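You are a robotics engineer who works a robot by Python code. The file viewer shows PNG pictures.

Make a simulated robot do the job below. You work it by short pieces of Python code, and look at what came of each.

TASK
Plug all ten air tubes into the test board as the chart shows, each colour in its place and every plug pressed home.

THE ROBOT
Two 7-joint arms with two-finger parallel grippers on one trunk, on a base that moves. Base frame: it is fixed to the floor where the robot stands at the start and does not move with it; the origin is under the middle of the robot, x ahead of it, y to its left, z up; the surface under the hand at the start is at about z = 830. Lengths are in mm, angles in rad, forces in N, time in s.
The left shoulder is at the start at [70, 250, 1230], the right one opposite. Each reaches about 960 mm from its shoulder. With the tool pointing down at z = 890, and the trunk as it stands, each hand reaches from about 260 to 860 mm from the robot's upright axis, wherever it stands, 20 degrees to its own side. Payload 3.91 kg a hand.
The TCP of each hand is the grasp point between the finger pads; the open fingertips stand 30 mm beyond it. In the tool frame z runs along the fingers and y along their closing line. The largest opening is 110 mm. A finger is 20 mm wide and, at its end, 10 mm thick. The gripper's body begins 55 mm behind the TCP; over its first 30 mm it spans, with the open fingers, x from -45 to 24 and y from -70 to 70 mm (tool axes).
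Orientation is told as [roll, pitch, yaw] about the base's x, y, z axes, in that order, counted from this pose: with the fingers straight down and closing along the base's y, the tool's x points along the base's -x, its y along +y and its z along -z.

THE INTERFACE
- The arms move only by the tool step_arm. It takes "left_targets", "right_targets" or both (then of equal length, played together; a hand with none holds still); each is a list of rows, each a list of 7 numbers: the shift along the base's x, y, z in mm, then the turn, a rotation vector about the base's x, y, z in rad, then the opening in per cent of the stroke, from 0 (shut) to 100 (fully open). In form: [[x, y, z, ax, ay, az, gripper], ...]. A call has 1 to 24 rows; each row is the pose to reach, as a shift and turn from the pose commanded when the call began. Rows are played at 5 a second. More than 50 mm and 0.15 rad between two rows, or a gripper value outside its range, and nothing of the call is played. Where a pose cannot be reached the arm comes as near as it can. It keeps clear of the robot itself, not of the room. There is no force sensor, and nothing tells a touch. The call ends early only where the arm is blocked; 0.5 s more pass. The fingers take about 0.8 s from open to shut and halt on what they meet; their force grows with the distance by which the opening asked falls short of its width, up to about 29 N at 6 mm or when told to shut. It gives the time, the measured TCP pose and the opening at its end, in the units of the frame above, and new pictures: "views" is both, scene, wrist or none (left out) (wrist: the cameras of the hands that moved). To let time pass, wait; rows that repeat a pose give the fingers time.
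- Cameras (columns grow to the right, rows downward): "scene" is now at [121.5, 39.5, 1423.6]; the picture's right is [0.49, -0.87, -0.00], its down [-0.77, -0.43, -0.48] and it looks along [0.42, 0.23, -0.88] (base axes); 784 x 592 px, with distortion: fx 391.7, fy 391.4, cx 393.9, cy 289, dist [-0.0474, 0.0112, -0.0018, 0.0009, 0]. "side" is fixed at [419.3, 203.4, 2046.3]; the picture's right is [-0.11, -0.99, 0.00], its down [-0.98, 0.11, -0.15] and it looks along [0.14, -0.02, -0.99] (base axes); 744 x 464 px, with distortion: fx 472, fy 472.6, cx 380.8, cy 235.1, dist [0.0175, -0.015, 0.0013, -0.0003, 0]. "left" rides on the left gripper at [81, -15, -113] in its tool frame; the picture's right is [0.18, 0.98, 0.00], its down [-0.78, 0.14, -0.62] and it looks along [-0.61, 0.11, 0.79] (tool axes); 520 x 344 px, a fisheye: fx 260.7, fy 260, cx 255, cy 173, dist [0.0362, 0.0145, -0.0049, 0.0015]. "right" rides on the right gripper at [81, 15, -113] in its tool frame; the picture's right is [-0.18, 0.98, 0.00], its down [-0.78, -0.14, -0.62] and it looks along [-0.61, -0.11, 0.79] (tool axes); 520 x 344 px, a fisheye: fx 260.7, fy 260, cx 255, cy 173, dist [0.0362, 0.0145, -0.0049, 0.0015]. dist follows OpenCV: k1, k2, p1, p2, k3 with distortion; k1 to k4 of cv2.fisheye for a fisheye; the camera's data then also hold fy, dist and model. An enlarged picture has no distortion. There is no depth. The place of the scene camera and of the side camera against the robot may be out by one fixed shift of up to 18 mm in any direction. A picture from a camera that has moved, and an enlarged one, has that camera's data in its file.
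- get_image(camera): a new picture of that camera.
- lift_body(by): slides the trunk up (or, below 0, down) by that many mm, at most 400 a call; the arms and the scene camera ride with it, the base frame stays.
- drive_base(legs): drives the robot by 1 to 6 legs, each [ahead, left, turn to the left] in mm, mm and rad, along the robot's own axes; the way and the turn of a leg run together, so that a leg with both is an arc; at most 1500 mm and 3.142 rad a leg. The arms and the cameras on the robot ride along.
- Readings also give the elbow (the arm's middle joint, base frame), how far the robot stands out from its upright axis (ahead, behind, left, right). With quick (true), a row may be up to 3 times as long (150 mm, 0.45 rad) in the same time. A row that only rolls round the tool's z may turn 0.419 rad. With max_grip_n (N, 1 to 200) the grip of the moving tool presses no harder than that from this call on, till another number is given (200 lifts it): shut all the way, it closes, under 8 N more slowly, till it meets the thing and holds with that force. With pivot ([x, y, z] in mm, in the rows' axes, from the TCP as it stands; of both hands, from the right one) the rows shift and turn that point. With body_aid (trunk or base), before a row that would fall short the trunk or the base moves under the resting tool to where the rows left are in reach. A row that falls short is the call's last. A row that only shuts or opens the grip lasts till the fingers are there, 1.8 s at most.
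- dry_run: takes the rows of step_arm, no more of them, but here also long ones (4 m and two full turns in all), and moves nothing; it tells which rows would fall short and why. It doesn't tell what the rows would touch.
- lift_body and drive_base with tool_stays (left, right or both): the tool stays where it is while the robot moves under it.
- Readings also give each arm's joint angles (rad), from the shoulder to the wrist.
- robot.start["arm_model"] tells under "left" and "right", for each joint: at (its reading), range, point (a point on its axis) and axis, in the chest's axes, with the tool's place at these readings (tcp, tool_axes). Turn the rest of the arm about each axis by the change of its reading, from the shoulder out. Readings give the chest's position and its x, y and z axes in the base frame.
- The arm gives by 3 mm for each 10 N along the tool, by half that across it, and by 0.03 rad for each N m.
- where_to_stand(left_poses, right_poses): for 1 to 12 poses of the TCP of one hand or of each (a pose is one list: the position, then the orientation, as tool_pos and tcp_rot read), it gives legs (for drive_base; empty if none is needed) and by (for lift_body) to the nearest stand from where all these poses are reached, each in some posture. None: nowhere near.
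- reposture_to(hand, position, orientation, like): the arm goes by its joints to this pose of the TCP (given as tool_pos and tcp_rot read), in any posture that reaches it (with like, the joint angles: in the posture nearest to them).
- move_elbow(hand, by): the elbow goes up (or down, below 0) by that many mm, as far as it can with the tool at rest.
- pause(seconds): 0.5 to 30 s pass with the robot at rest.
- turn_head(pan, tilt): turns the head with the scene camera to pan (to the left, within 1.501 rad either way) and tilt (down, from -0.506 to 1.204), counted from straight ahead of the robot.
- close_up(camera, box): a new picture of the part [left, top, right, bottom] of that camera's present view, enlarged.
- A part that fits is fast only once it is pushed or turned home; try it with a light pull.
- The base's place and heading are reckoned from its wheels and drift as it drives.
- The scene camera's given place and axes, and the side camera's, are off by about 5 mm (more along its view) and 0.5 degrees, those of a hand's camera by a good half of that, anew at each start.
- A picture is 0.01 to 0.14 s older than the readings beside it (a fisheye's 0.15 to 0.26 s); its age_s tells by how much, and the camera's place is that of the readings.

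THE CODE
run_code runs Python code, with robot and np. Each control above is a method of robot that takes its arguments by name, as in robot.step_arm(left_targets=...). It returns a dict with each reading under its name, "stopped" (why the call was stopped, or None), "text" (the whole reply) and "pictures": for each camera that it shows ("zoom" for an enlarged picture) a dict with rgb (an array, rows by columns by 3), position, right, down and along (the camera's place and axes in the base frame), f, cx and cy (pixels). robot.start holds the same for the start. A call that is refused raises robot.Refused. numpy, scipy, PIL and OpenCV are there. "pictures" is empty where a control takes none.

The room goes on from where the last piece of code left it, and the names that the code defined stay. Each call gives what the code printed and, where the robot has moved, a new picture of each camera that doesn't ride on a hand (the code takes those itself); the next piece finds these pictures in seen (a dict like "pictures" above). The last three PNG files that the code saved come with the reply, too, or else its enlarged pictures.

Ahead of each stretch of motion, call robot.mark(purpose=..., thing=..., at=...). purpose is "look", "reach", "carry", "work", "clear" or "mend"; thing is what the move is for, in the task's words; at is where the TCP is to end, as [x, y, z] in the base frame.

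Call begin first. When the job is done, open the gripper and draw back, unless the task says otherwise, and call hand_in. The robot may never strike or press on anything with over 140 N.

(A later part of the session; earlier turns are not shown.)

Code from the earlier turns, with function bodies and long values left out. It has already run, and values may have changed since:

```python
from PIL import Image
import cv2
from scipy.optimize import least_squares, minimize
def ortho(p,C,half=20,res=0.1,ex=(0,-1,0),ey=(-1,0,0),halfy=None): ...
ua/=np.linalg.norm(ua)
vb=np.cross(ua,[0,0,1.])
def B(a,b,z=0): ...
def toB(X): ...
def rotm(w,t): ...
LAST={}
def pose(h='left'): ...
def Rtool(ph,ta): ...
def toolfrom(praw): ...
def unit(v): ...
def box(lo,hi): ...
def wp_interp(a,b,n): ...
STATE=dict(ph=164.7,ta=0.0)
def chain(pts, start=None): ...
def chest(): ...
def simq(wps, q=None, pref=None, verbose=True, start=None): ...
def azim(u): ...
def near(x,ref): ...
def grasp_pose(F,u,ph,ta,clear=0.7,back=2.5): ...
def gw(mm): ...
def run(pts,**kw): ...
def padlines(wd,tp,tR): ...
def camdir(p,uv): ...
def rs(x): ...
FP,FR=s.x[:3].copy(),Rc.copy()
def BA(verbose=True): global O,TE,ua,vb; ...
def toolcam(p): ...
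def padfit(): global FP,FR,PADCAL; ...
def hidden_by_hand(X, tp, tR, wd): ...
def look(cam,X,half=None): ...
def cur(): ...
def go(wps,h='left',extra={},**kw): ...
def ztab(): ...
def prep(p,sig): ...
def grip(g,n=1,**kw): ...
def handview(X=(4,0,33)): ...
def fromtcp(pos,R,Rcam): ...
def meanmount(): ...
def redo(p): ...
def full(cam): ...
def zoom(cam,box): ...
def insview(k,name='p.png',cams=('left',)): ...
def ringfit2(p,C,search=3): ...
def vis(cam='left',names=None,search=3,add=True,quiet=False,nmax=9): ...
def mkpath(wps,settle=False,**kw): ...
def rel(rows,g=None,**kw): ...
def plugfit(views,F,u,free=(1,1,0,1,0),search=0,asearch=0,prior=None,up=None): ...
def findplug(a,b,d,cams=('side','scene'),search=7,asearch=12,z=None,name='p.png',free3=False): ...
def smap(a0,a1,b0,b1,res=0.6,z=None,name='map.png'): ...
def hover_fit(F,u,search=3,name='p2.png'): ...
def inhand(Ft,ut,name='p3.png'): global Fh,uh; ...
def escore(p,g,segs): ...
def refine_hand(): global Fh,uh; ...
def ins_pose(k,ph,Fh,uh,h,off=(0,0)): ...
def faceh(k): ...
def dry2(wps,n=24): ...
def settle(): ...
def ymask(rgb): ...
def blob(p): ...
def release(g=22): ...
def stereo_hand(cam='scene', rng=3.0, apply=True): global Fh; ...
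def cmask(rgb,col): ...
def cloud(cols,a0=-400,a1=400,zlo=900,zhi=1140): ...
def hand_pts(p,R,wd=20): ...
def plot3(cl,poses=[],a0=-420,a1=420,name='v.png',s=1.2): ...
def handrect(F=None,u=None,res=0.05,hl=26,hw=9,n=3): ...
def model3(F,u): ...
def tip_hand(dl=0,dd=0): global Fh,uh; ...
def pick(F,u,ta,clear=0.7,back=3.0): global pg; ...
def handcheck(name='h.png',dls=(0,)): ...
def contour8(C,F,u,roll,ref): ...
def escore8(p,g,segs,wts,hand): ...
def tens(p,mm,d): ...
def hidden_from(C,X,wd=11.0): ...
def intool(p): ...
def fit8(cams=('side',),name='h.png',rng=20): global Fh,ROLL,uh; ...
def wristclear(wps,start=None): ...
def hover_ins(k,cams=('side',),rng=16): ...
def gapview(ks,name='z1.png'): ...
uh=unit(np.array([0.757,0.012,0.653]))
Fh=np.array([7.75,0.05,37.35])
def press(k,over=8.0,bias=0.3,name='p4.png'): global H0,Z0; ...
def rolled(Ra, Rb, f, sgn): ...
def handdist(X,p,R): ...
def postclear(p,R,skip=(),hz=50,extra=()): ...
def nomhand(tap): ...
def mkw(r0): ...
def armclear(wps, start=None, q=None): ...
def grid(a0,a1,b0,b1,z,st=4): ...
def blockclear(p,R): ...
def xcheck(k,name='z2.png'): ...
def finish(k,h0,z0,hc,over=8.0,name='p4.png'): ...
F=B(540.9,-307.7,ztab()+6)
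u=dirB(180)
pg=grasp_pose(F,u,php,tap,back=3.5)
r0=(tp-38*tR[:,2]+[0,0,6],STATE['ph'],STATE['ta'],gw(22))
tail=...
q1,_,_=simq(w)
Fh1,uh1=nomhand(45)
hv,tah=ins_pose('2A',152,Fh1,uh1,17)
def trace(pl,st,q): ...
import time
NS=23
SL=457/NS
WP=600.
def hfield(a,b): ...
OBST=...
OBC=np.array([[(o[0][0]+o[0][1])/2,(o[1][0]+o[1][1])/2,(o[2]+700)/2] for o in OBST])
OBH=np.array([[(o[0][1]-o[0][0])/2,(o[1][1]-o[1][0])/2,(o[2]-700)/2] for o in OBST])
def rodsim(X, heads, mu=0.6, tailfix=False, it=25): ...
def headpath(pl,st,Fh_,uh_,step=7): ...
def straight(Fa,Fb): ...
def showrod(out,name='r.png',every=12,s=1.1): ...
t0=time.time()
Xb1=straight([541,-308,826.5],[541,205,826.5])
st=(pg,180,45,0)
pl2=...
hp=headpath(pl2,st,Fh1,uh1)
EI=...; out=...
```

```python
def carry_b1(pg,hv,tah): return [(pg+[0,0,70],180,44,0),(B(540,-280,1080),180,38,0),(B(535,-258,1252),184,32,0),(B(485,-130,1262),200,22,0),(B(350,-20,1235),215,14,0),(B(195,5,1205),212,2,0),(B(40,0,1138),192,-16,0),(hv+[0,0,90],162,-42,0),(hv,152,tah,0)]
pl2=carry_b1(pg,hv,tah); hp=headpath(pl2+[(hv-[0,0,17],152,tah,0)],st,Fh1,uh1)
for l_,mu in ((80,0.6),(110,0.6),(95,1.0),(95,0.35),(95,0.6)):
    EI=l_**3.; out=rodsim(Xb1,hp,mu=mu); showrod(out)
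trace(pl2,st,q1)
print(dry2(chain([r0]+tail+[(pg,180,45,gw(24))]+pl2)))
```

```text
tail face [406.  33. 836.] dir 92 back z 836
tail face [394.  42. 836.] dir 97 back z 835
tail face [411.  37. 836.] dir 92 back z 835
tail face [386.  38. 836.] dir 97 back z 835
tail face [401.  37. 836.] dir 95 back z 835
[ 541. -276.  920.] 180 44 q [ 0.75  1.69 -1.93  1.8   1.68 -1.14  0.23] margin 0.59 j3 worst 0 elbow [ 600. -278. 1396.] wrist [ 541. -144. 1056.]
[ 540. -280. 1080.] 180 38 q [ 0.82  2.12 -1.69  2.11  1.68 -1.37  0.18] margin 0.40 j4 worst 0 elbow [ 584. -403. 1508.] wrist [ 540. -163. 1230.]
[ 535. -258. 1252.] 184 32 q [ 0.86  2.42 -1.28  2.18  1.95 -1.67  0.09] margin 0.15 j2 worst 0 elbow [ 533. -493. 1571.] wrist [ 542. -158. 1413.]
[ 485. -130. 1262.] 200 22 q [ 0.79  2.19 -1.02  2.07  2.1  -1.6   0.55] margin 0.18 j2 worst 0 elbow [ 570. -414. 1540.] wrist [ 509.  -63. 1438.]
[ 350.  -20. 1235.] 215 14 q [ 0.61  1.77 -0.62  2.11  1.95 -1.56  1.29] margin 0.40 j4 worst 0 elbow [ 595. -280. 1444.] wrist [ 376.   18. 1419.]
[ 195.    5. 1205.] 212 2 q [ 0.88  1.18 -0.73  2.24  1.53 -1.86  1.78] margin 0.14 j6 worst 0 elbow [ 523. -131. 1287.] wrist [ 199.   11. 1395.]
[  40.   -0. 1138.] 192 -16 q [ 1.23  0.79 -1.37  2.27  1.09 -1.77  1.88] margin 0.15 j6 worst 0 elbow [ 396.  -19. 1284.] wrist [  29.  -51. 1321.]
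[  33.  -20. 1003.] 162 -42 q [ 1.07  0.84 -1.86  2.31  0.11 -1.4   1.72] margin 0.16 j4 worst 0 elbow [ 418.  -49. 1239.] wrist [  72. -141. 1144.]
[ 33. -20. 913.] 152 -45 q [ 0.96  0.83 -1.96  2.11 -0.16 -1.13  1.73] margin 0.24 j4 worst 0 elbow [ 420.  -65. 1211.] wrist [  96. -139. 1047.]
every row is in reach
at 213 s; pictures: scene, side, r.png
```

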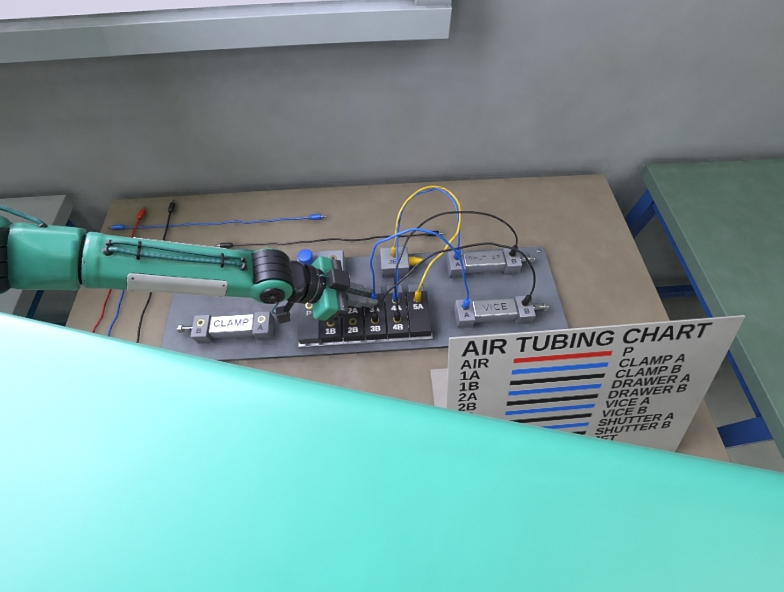

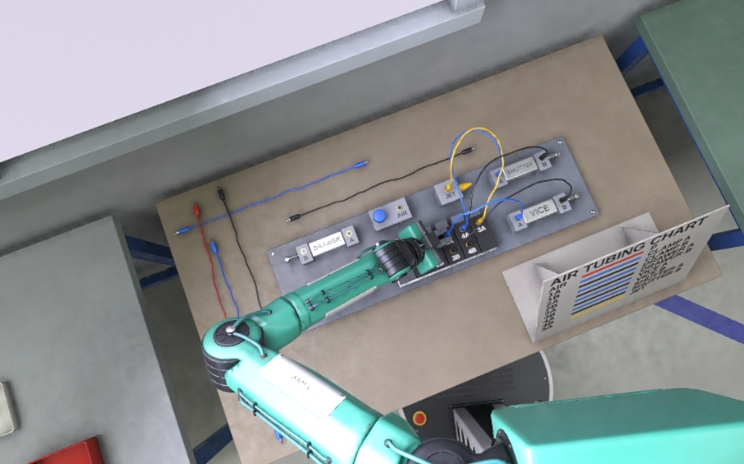

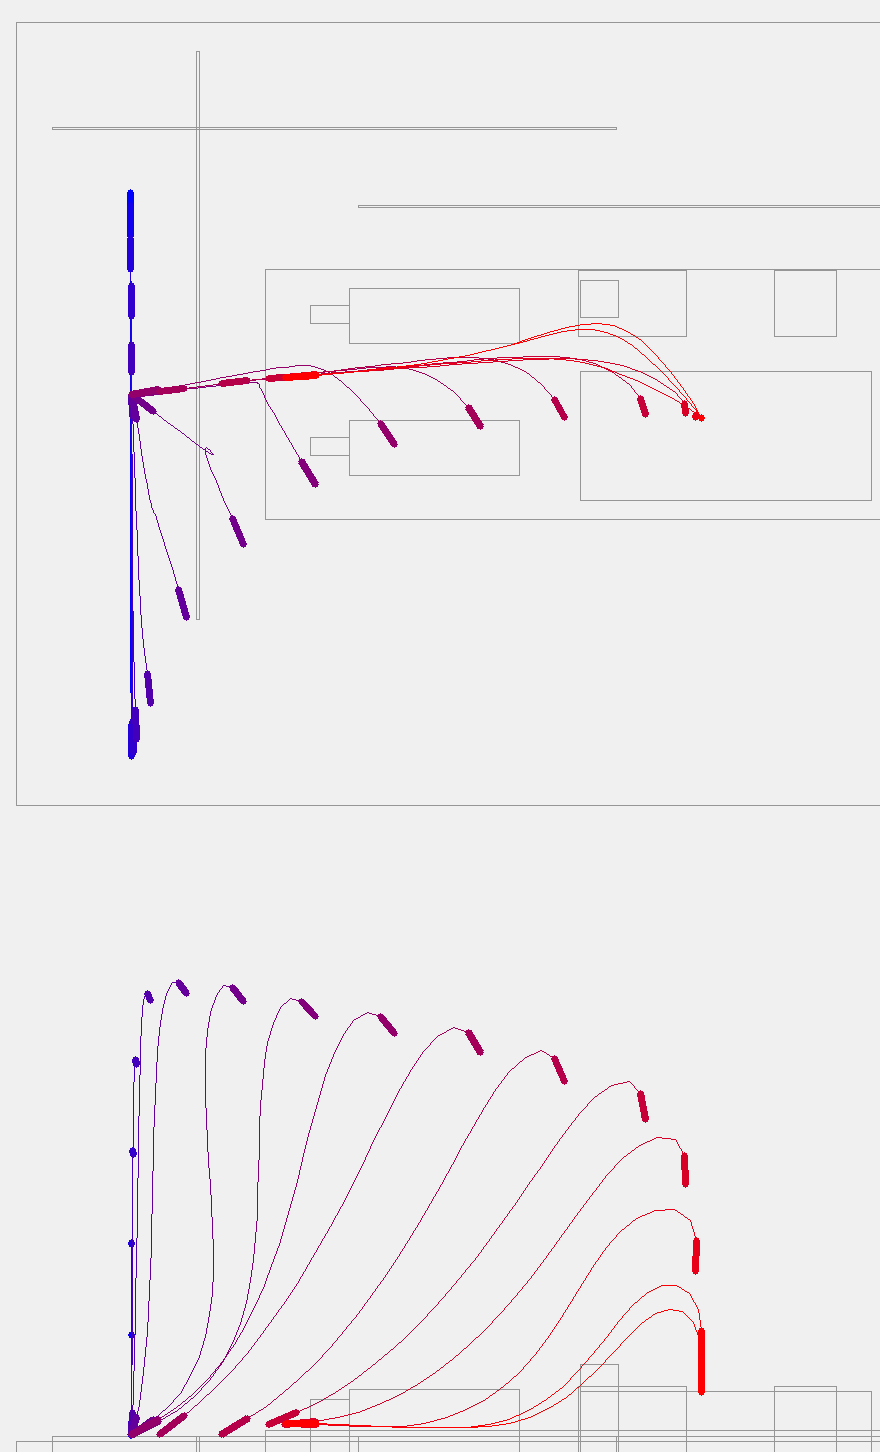

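```python
r0=release(22)
robot.mark(purpose='reach',thing='near plug of the left blue tube',at=list(map(float,pg)))
print(run([r0]+tail,settle=True))
F2,u2,s=hover_fit(F,u,search=4)
smap(-430,660,-380,380,1.0)
```

```text
t 214.1 left [560.9, 37.8, 895.9] [0.0, -0.861, -1.16] w 21.9 q [0.857, 0.925, -1.698, 1.859, 0.942, -0.209, -0.061] elbow [355.5, 453.7, 1207.8] chest [95.6, -105.3, 1378.2]
err [-2.21 -1.2   0.56] [ 4.05 -1.38 -2.05]
t 218.7 left [152.5, 484.5, 872.1] [0.005, 0.783, 0.268] w 23.6 q [0.623, 1.573, -1.883, 1.696, 1.716, -1.063, 0.234] elbow [167.7, 546.9, 1356.1] chest [92.7, -102.6, 1377.4]
True
left rings [] rms 0.00 visual-reading [0.25 0.02 0.34] [-0.25 -1.42  3.55]
hand cam plug [ 540.05 -308.61  826.55] dir 179.3 score 0.63 moved [-0.66 -1.06  0.  ]
at 219 s; pictures: scene, side, p2.png, map.png
```

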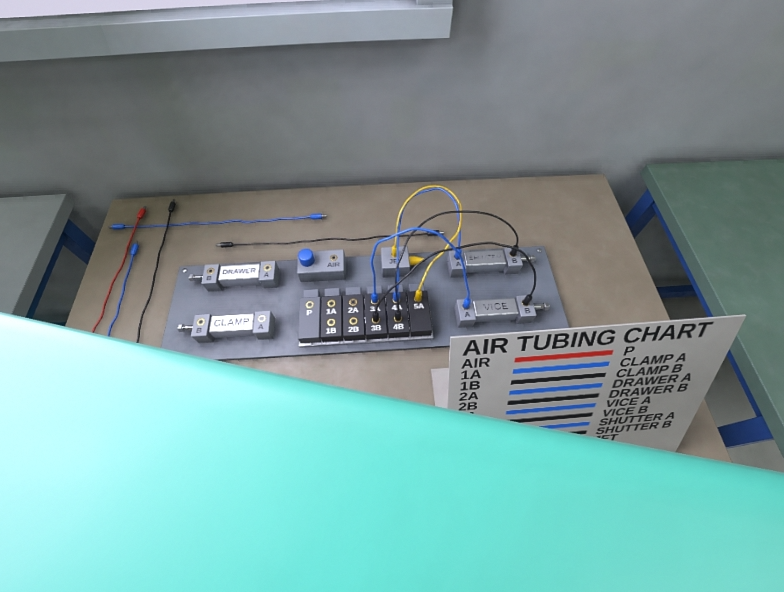

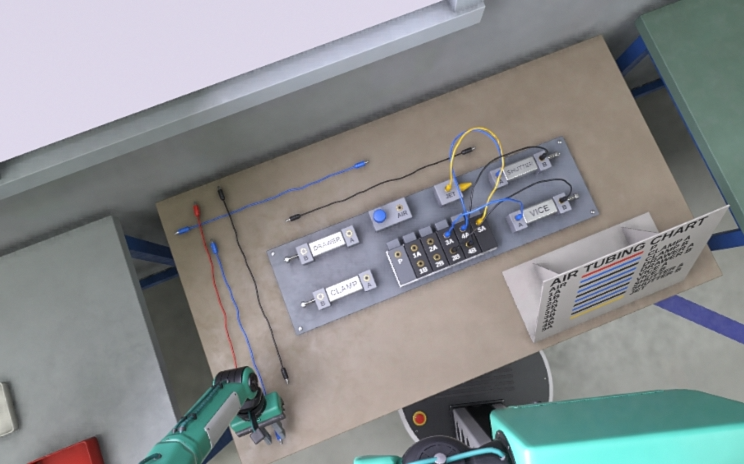

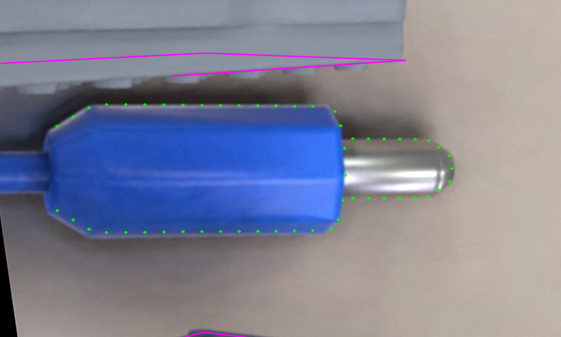

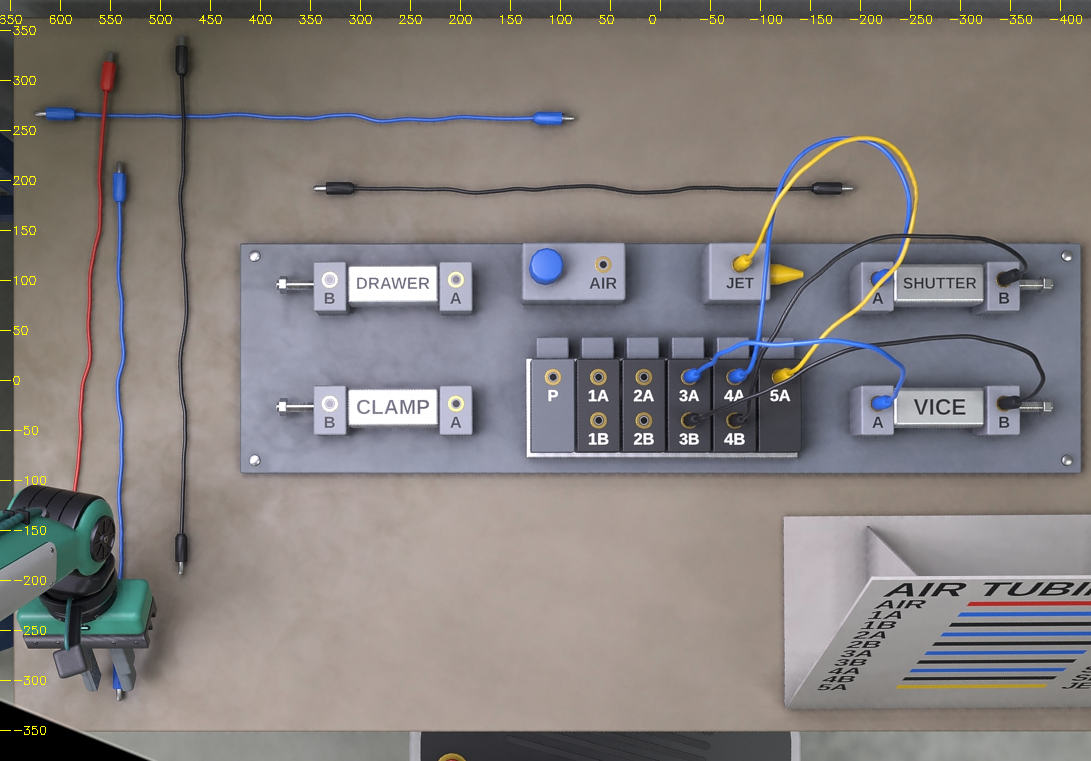

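```python
ok=pick(F2,u2,45); print(ok)
if ok:
    hv,tah=ins_pose('2A',152,Fh,uh,17); pl=carry_b1(pg,hv,tah)
    w=chain(pl); simq(w); t=dry2(w); print(t, len(mkpath([(*pose(),0)]+w,vmax=38)))
    if 'every row' in t:
        robot.mark(purpose='carry',thing='blue plug to 2A',at=list(map(float,hv)))
        ok=run(pl,vmax=38); print(ok); settle()
        if ok: print(Fh,uh); hover_ins('2A',cams=('side','scene'))
        smap(-230,660,-380,380,0.8)
```

```text
err [ 1.93 -1.24 -0.74] [-6.94 -4.27  5.4 ]
t 220.4 left [155.6, 482.9, 848.8] [-0.011, 0.783, 0.252] w 23.6 q [0.602, 1.513, -1.888, 1.641, 1.733, -1.035, 0.215] elbow [180.2, 543.4, 1340.8] chest [92.9, -102.6, 1377.4]
t 221.2 left [155.5, 482.7, 849.2] [-0.007, 0.786, 0.248] w 11.4 q [0.602, 1.513, -1.888, 1.641, 1.73, -1.038, 0.215] elbow [180.2, 543.4, 1340.8] chest [92.9, -102.9, 1377.4]
in hand [ 6.96  0.   38.58] shift -0.48 score 0.44 corner behind face 3.9
True
sim q [ 0.95  0.82 -1.95  2.11 -0.15 -1.13  1.71] margins [1.73 0.18 0.62 0.17 0.76 0.15 1.15] worst 0.0 elbow [ 421.9  -66.9 1208.4]
every row is in reach 37
err [0.06 1.56 0.05] [-3.21 -4.63 -0.95]
t 230.1 left [535.8, 64.3, 913.8] [-0.003, -0.79, -0.221] w 11.4 q [0.806, 0.86, -1.782, 2.119, -0.173, -1.112, 1.607] elbow [358.0, 435.9, 1185.3] chest [94.2, -104.7, 1380.0]
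True
[ 6.96  0.   38.58] [0.71 0.   0.71]
left rings ['1B', '2B', '1A', 'P', '2A', 'AIR', 'DRA'] rms 0.61 visual-reading [-0.82  0.27 -0.01] [-1.03 -0.66 -0.58]
cands [(np.float64(0.567), np.float64(0.1), np.float64(8.4)), (np.float64(0.554), np.float64(0.6), np.float64(12.5)), (np.float64(0.551), np.float64(0.8), np.float64(13.8)), (np.float64(0.551), np.float64(0.5), np.float64(10.3)), (np.float64(0.544), np.float64(1.3), np.float64(15.6))]
side depth best 3.00 score 0.53 [0.48 0.48 0.48 0.46 0.44 0.46 0.5  0.53 0.53]
scene depth best 3.00 score 0.46 [0.41 0.42 0.43 0.44 0.45 0.46 0.46 0.46 0.46]
along 0.10 pitch 8.4 roll 7 lat -0.85 yaw 1.5 depth 2.00 corner behind face 6.1
tip-socket (a,b,z) [-1.1   5.46  4.77] face h 16.92 tilt [154.32 -10.85]
at 231 s; pictures: scene, side, h.png, p.png, map.png
```

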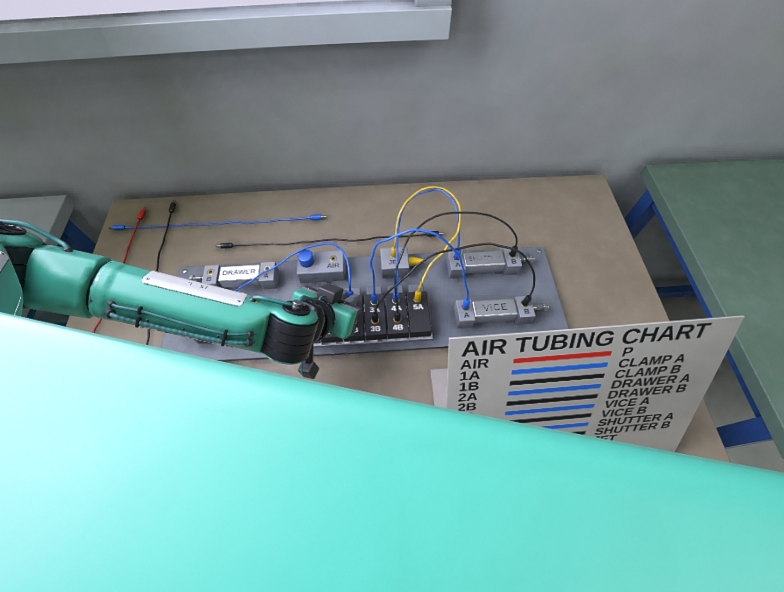

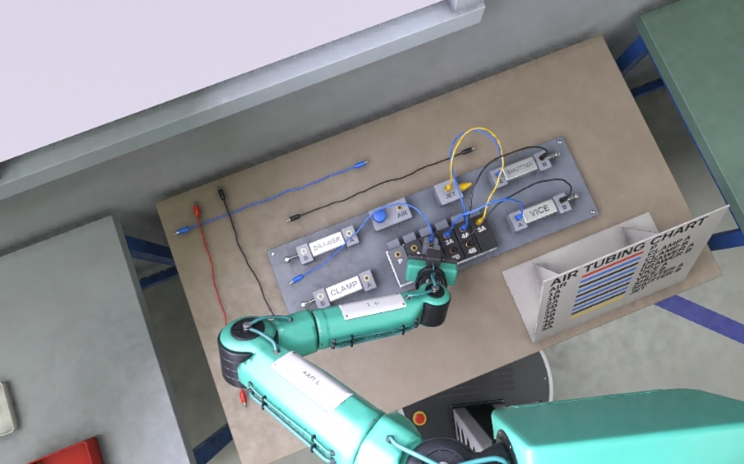

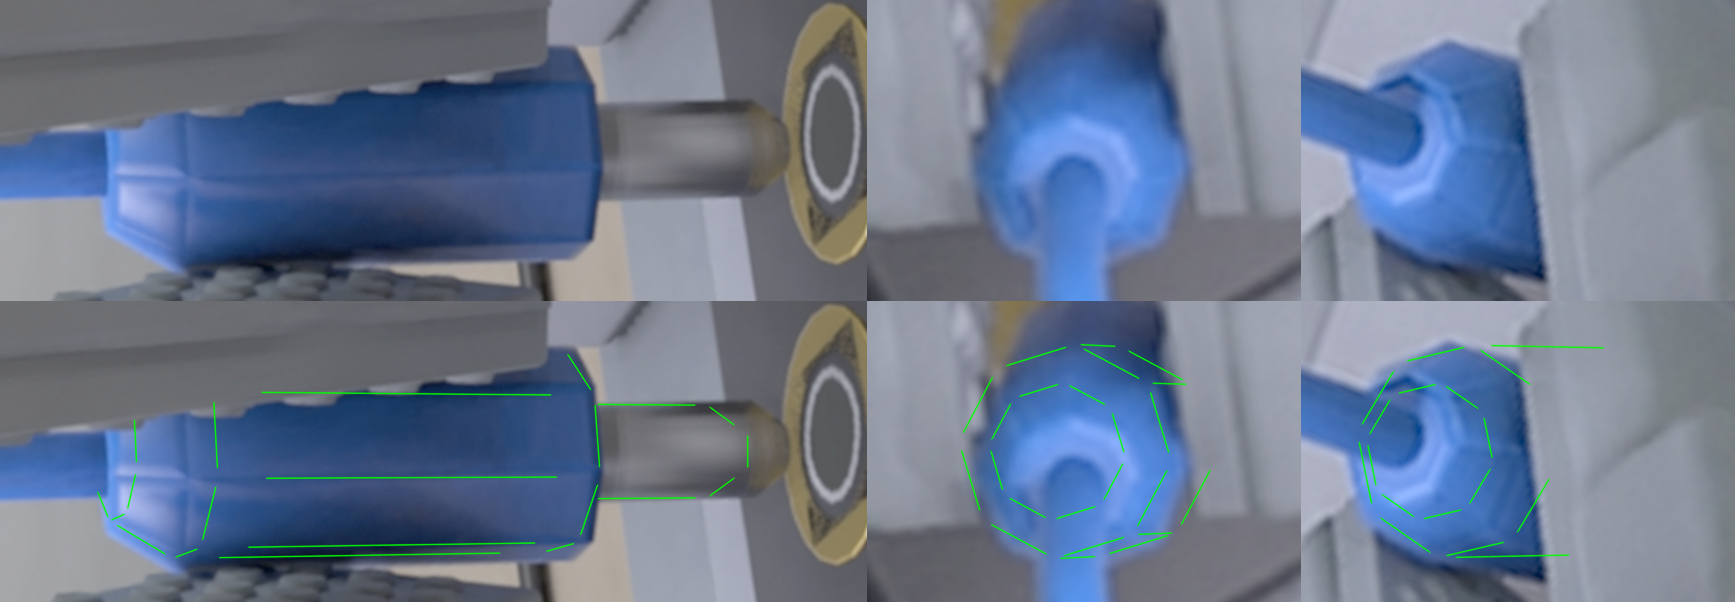

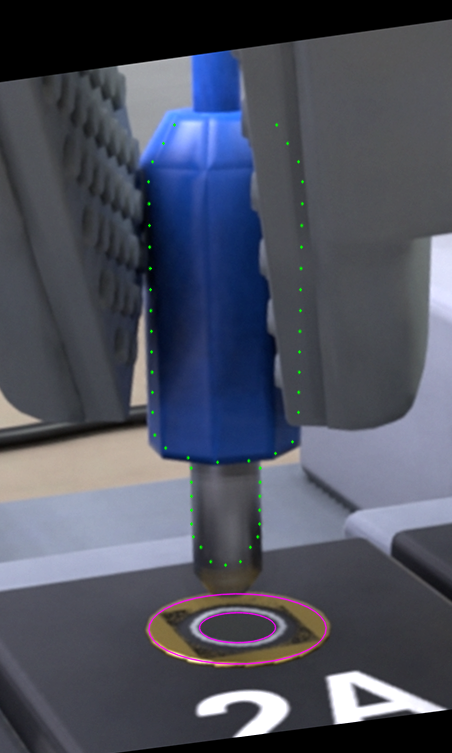

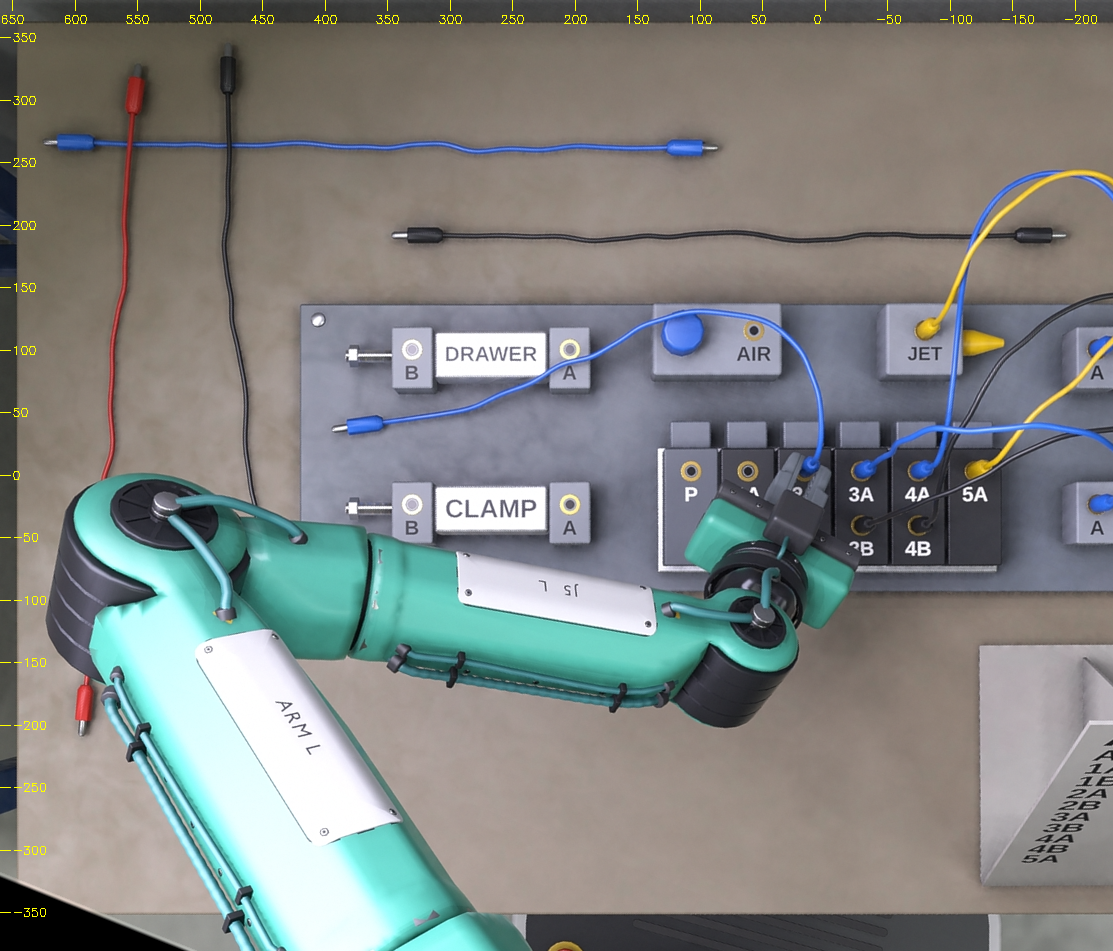

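```python
def fit9(F0,u0,cams=('side','scene'),name='h.png',pitches=range(-18,9,3),wts=(1,0.7,0.5)):
    global Fh,uh,ROLL
    F0=F0*[1,0,1]; u0=unit(u0*[1,0,1]); hv=handview(F0-8*u0); hv['rgb']=np.mean([hv['rgb']]+[handview(F0-8*u0)['rgb'] for i in range(2)],0).astype(np.uint8)
    tp,tR=cur(); vs=[hv]+[intool(look(c,tp+tR@F0)) for c in cams]; w=unit(F0-16*u0-FP); Y=np.array([0,1.,0])
    def mk(x):
        u_=unit(rotm(Y,np.radians(-x[1]))@u0+Y*np.radians(x[4])); return F0-16*u0+(16+x[0])*u_+x[3]*Y+x[5]*w,u_
    def sc(x,i,g):
        F_,u_=mk(x); C=vs[i]['position']; return escore8(vs[i],g,*contour8(C,F_,u_,x[2],Y),lambda X:hidden_from(C,X))
    g0=tens(hv,0.3,165); G=[tens(hv,0.16,165)]+[tens(p,0.35,np.linalg.norm(p['position'])) for p in vs[1:]]; res=[]
    for p_ in pitches:
        _,a,r_,y_=max((sc([a,p_,r_,y_,0,0],0,g0),a,r_,y_) for a in np.arange(-3,3.1,0.5) for r_ in (0,11,22,34) for y_ in (-0.5,0.2))
        x=np.array([a,r_,y_,0.])
        for gg,k_ in ((g0,1),(G[0],0.4)):
            x=minimize(lambda x:-sc([x[0],p_,x[1],x[2],x[3],0],0,gg),x,method='Nelder-Mead',options=dict(initial_simplex=np.vstack([x,x+np.diag([.4,6,.3,1])*k_]),xatol=0.05,fatol=2e-4)).x
        s0=sc([x[0],p_,*x[1:],0],0,G[0]); ds=np.arange(-3,4.01,0.5); S=np.array([[sc([x[0],p_,*x[1:],d],i,G[i]) for d in ds] for i in range(1,len(vs))]).reshape(-1,len(ds))
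        T=np.array(wts[1:len(vs)])@S-0.003*(ds-0.8)**2; j=T.argmax(); res.append((s0+T[j],[x[0],p_,*x[1:],ds[j]])); print(p_,'along %.1f roll %.0f hand %.3f depth %.1f'%(x[0],x[1],s0,ds[j]),np.round(S[:,j],2),'total %.3f'%res[-1][0])
    tot=lambda x:-(sum(wts[i]*sc(x,i,G[i]) for i in range(len(vs)))-0.003*(x[5]-0.8)**2); fin=[]
    for s_,x in sorted(res,key=lambda t:-t[0])[:3]:
        x=np.array(x,float); r=minimize(tot,x,method='Nelder-Mead',options=dict(initial_simplex=np.vstack([x,x+np.diag([.2,1.5,3,.15,.5,.4])]),xatol=0.05,fatol=1e-4)); fin.append((r.fun,tuple(r.x)))
    fin.sort(); x=np.array(fin[0][1]); print([(round(-f,3),round(float(v[1]),1),round(float(v[5]),1)) for f,v in fin])
    Fh,uh=mk(x); ROLL=x[2]; print('along %.2f pitch %.1f roll %.0f lat %.2f yaw %.1f depth %.2f'%tuple(x),'corner behind face %.1f'%((Fh-[10,0,30])@uh))
    ims=[]
    for i,p in enumerate(vs):
        Cc=Fh-(8 if i==0 else 14)*uh; wv=unit(Cc-p['position']); nn=unit(np.cross(uh,wv)); ex=np.cross(wv,nn); ex*=np.sign(ex@uh); nn=np.cross(wv,ex); hl,hw,rs_=(26,9,0.06) if i==0 else (13,9,0.06)
        im=ortho(p,Cc,hl,rs_,ex,nn,halfy=hw); im=(np.clip(im/255.,0,1)**0.6*255).astype(np.uint8); im2=im.copy()
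        for s_ in contour8(p['position'],Fh,uh,ROLL,Y)[0]:
            d=s_-p['position']; Yq=p['position']+d*((Cc-p['position'])@wv/(d@wv))[:,None]-Cc; q=np.stack([(Yq@ex+hl)/rs_,(Yq@nn+hw)/rs_],1)
            if not hidden_from(p['position'],s_).all(): cv2.polylines(im2,[np.round(q*16).astype(np.int32)],False,(0,255,0),1,cv2.LINE_AA,4)
        ims.append(np.vstack([im,im2]))
    Image.fromarray(np.hstack(ims)).save(name); return x
t0=time.time(); vis('side',add=False)
x=fit9(np.array([6.96,0,38.58]),unit(np.array([0.707,0,0.707]))); insview('2A'); xcheck('2A'); print(time.time()-t0)
```

```text
side rings ['CLA', 'P', 'CLB', '1A', 'DRA', 'AIR', 'DRB'] rms 0.15 
-18 along 0.2 roll 52 hand 0.550 depth 0.5 [0.51 0.46] total 1.139
-15 along 0.3 roll 8 hand 0.573 depth 0.5 [0.52 0.48] total 1.175
-12 along 0.3 roll 9 hand 0.588 depth 0.0 [0.51 0.5 ] total 1.193
-9 along 0.1 roll 7 hand 0.603 depth 1.0 [0.51 0.48] total 1.198
-6 along -0.0 roll 26 hand 0.615 depth 1.0 [0.52 0.48] total 1.219
-3 along -0.0 roll 52 hand 0.616 depth 1.0 [0.52 0.5 ] total 1.229
0 along 0.2 roll 27 hand 0.574 depth 1.5 [0.5  0.49] total 1.169
3 along -0.0 roll 20 hand 0.571 depth 2.5 [0.52 0.48] total 1.166
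6 along -0.2 roll 18 hand 0.559 depth 2.5 [0.55 0.47] total 1.170
[(np.float64(1.268), -5.2, 0.9), (np.float64(1.265), -4.8, 1.0), (np.float64(1.242), -5.2, 0.9)]
along 0.01 pitch -5.2 roll 5 lat -0.50 yaw -1.0 depth 0.92 corner behind face 3.4
tip-socket (a,b,z) [ 1.67 -1.88  4.87] face h 17.12 tilt [-87.2   -0.69]
30.593364477157593
at 231 s; pictures: h.png, p.png, z2.png
```

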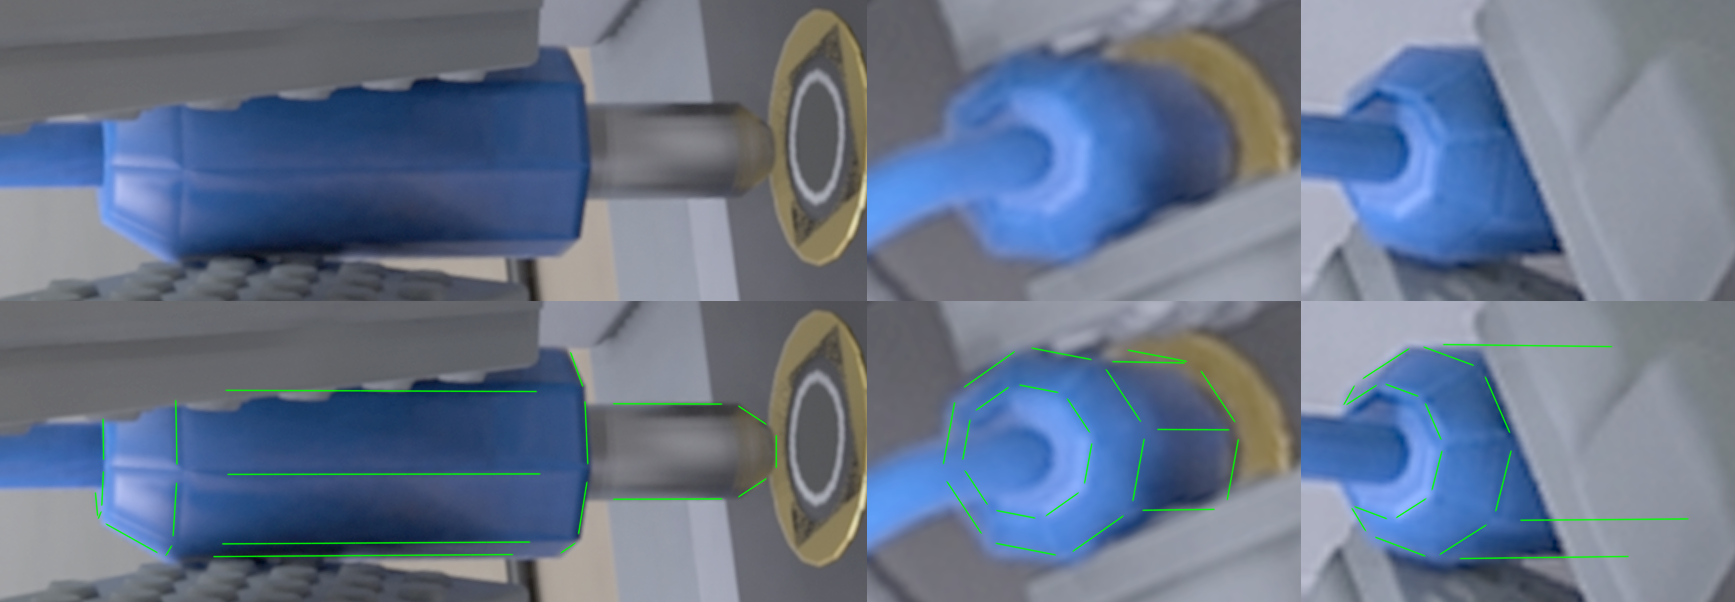

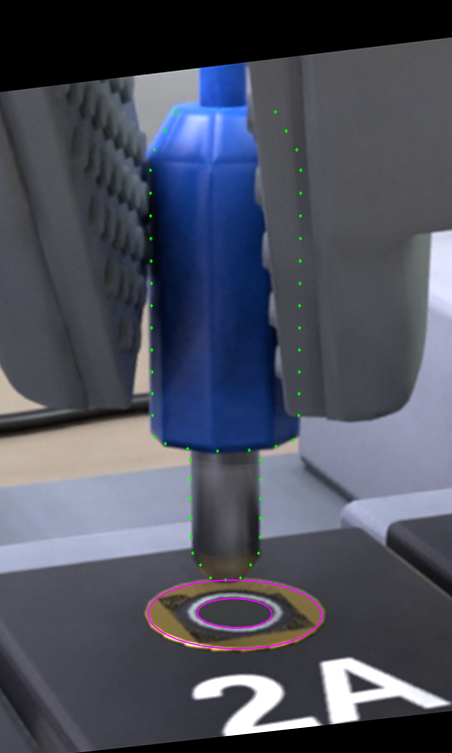

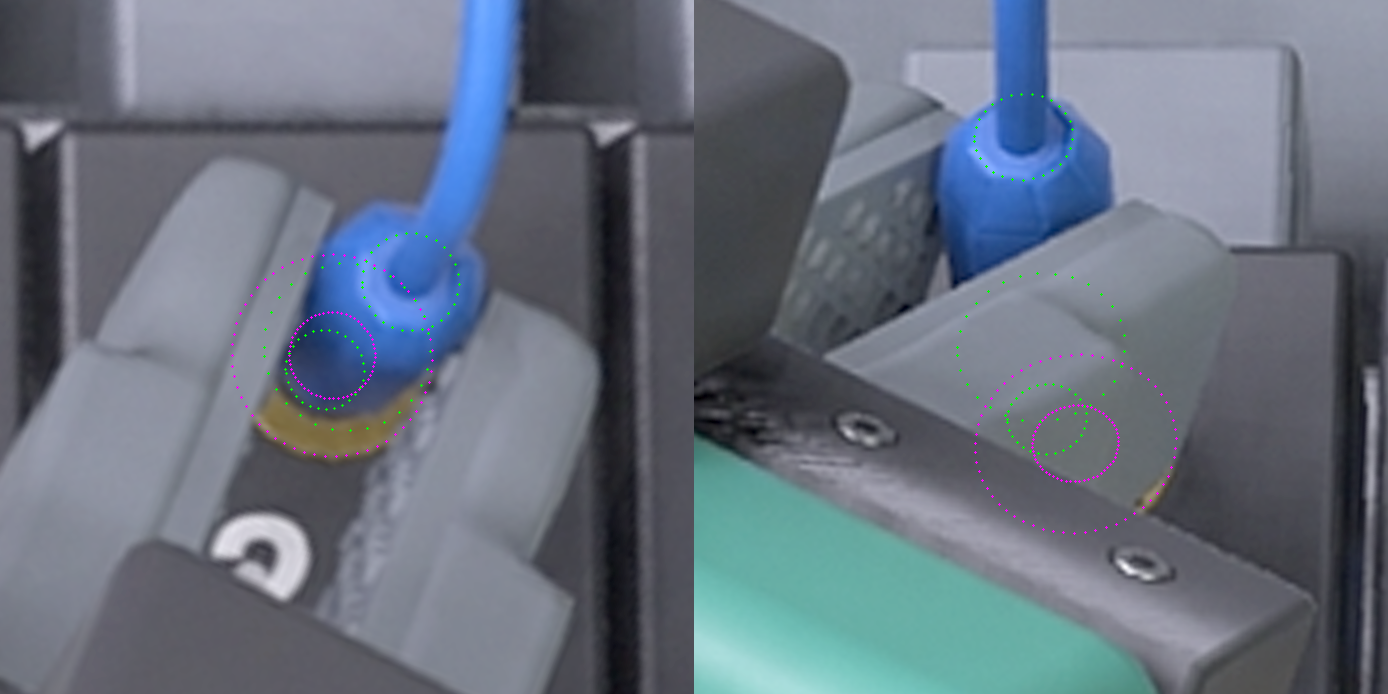

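```python
tip_hand(0.4,0.05)
print(press('2A',over=8,bias=0.2))
def hover_ins(k,cams=('side','scene')):
    global F0h,u0h
    F0h,u0h=Fh.copy(),uh.copy(); vis(); vis('scene',add=False,quiet=True); x=fit9(F0h,u0h,cams,pitches=range(-12,7,3)); insview(k); return x
F,u=findplug(382,38,97,cams=('side','scene'),z=ztab()+15.5,free3=True)
```

```text
t 231.9 left [534.3, 63.5, 904.0] [0.001, -0.87, -0.225] w 11.5 q [0.763, 0.85, -1.794, 2.084, -0.321, -1.108, 1.677] elbow [349.5, 434.8, 1175.5] chest [94.7, -105.3, 1379.3]
lead-in face height 9.02
t 232.9 left [534.6, 63.5, 895.4] [0.006, -0.886, -0.226] w 11.5 q [0.74, 0.84, -1.789, 2.054, -0.354, -1.096, 1.693] elbow [348.2, 432.2, 1169.5] chest [91.9, -104.4, 1380.4]
face height by reading 0.42
t 233.8 left [534.3, 62.6, 896.6] [-0.003, -0.858, -0.224] w 11.5 q [0.749, 0.845, -1.785, 2.068, -0.316, -1.096, 1.674] elbow [347.8, 434.0, 1171.3] chest [96.0, -105.1, 1379.3]
rise under pull 1.20
 drop P
 drop 1A
left rings ['1B', '2B', 'DRA'] rms 1.08 visual-reading [ 0.79  0.75 -1.88] [-3.41  1.26 -3.43]
tip-socket (a,b,z) [ -1.21   0.47 -12.81] face h -0.52 tilt [-16.18 -19.45]
True
plug [380.23  37.09 832.83] above table 12.3 dir 97.3 pitch -3.9 score 0.35
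at 234 s; pictures: scene, side, p4.png, p.png
```

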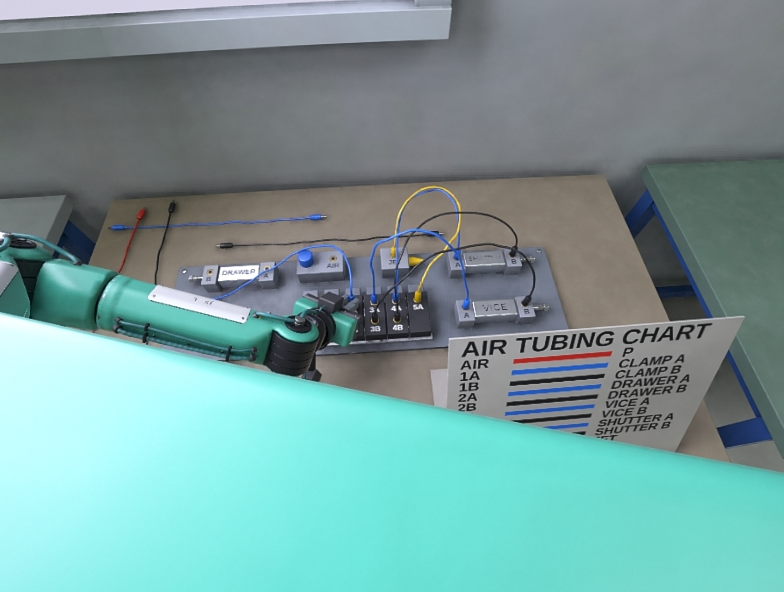

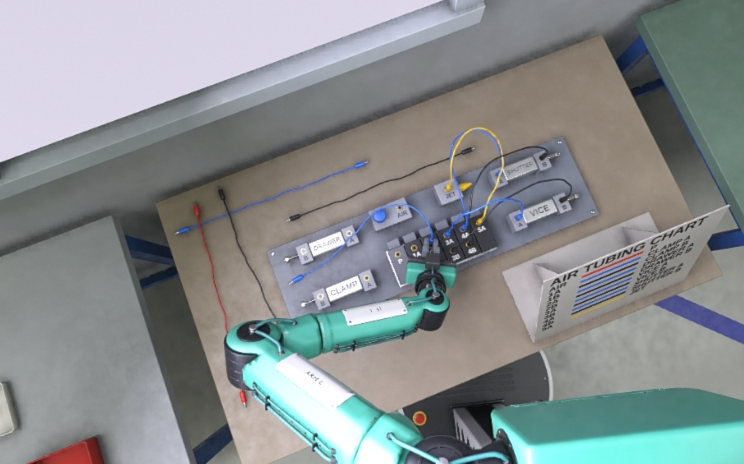

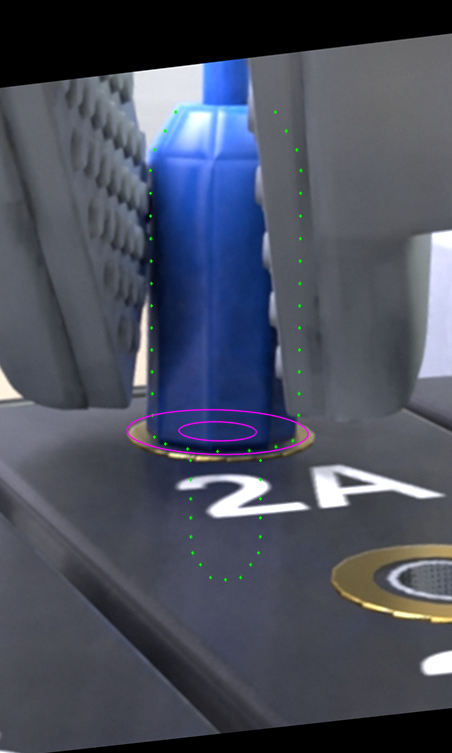

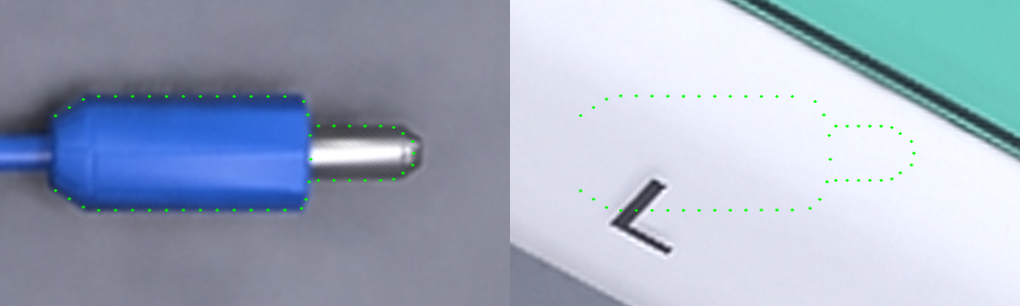

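```python
F,u=findplug(381,37,97,cams=('side',),z=ztab()+15.5)
php=near(azim(u),100); tap=44; pg=grasp_pose(F,u,php,tap,back=3.3); R=Rtool(php,tap); print(toB(pg),blockclear(pg,R),postclear(pg,R))
tp,tR=pose(); r0=(tp-38*tR[:,2]+[0,0,6],STATE['ph'],STATE['ta'],gw(22))
tail=[(B(110,-55,975),143,-30,gw(24)),(B(260,0,990),115,15,gw(24)),(pg+[0,0,70]-4*ua,php,tap-2,gw(24)),(pg+[0,0,22],php,tap,gw(24))]
w=chain([r0]+tail); q1,_,_=simq(w); t=dry2(w); print(t)
if 'every row' in t and blockclear(pg,R)[0][0]>2:
    r0=release(22)
    robot.mark(purpose='reach',thing='free plug of the blue tube from 2A',at=list(map(float,pg)))
    print(run([r0]+tail,settle=True))
    F2,u2,s=hover_fit(F,u,search=4)
    smap(-230,660,-200,380,0.8)
```

```text
plug [380.11  37.09 836.05] above table 15.5 dir 96.5 pitch 0.0 score 0.64
[348.98  40.61 859.28] [(0.0, 'drawer'), (14.4, 'drrod'), (15.1, 'clamp')] [(95, 'knob', 0), (154, '2A', 6), (193, '3A', 6)]
sim q [ 1.24  0.93 -2.15  1.65  1.02 -1.52 -0.17] margins [1.55 1.28 0.41 0.17 1.63 0.45 1.33] worst 0.0 elbow [ 446.97  -51.34 1288.83]
every row is in reach
at 234 s; pictures: scene, side, p.png
```

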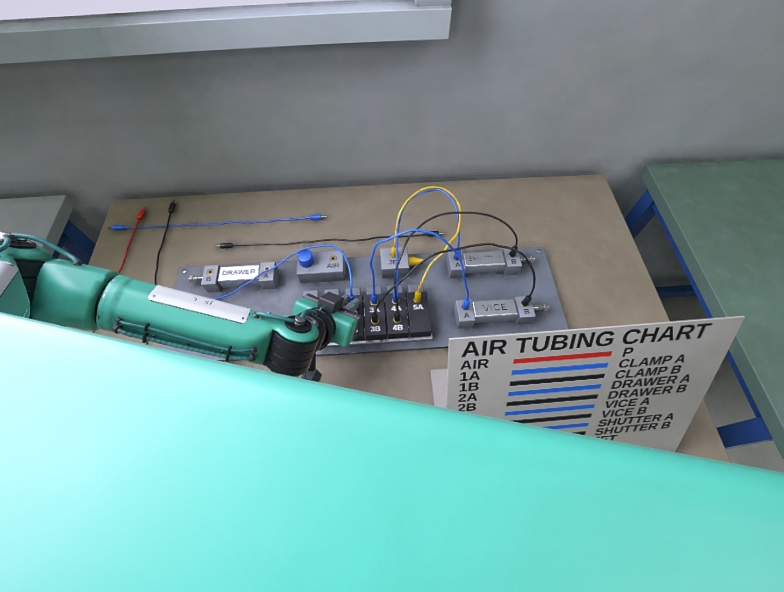

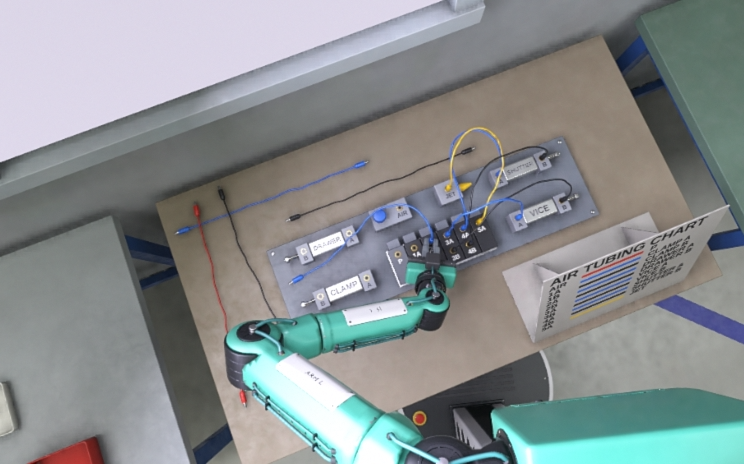

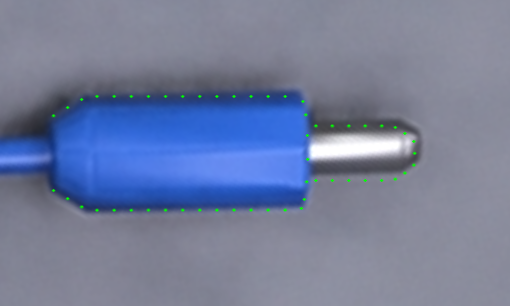

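```python
C=B(345,55,866.5); p=look('side',C); im=ortho(p,C,40,0.08,-ua,-vb,halfy=32).copy()
for a in range(310,385,10): x=int((385-a)/0.08); cv2.line(im,(x,0),(x,12),(255,255,0)); cv2.putText(im,str(a),(x-14,26),0,0.45,(255,255,0))
for b in range(30,90,5): y=int((87-b)/0.08); cv2.line(im,(0,y),(12,y),(255,255,0)); cv2.putText(im,str(b),(14,y+4),0,0.45,(255,255,0)); cv2.line(im,(985,y),(1000,y),(255,255,0))
Image.fromarray(im).save('z1.png')
tp,tR=pose(); C=tp+tR@np.array([-10,0,-12.]); p=look('side',C); im=ortho(p,C,40,0.1,tR[:,1],tR[:,2],halfy=46).copy()
for y in range(-35,40,5): x=int((y+40)/0.1); cv2.line(im,(x,0),(x,im.shape[0]),(255,255,0) if y else (255,0,0)); cv2.putText(im,str(y),(x+2,14),0,0.4,(255,255,0))
for z in range(-50,35,10): yy=int((z+58)/0.1); cv2.putText(im,str(z),(2,yy+4),0,0.4,(255,255,0))
Image.fromarray(im).save('z2.png'); print(toB(p['position']),LAST['left_gripper_width'])
```

```text
[ 195.5  -101.47 2037.77] 11.5
at 234 s; pictures: z1.png, z2.png
```

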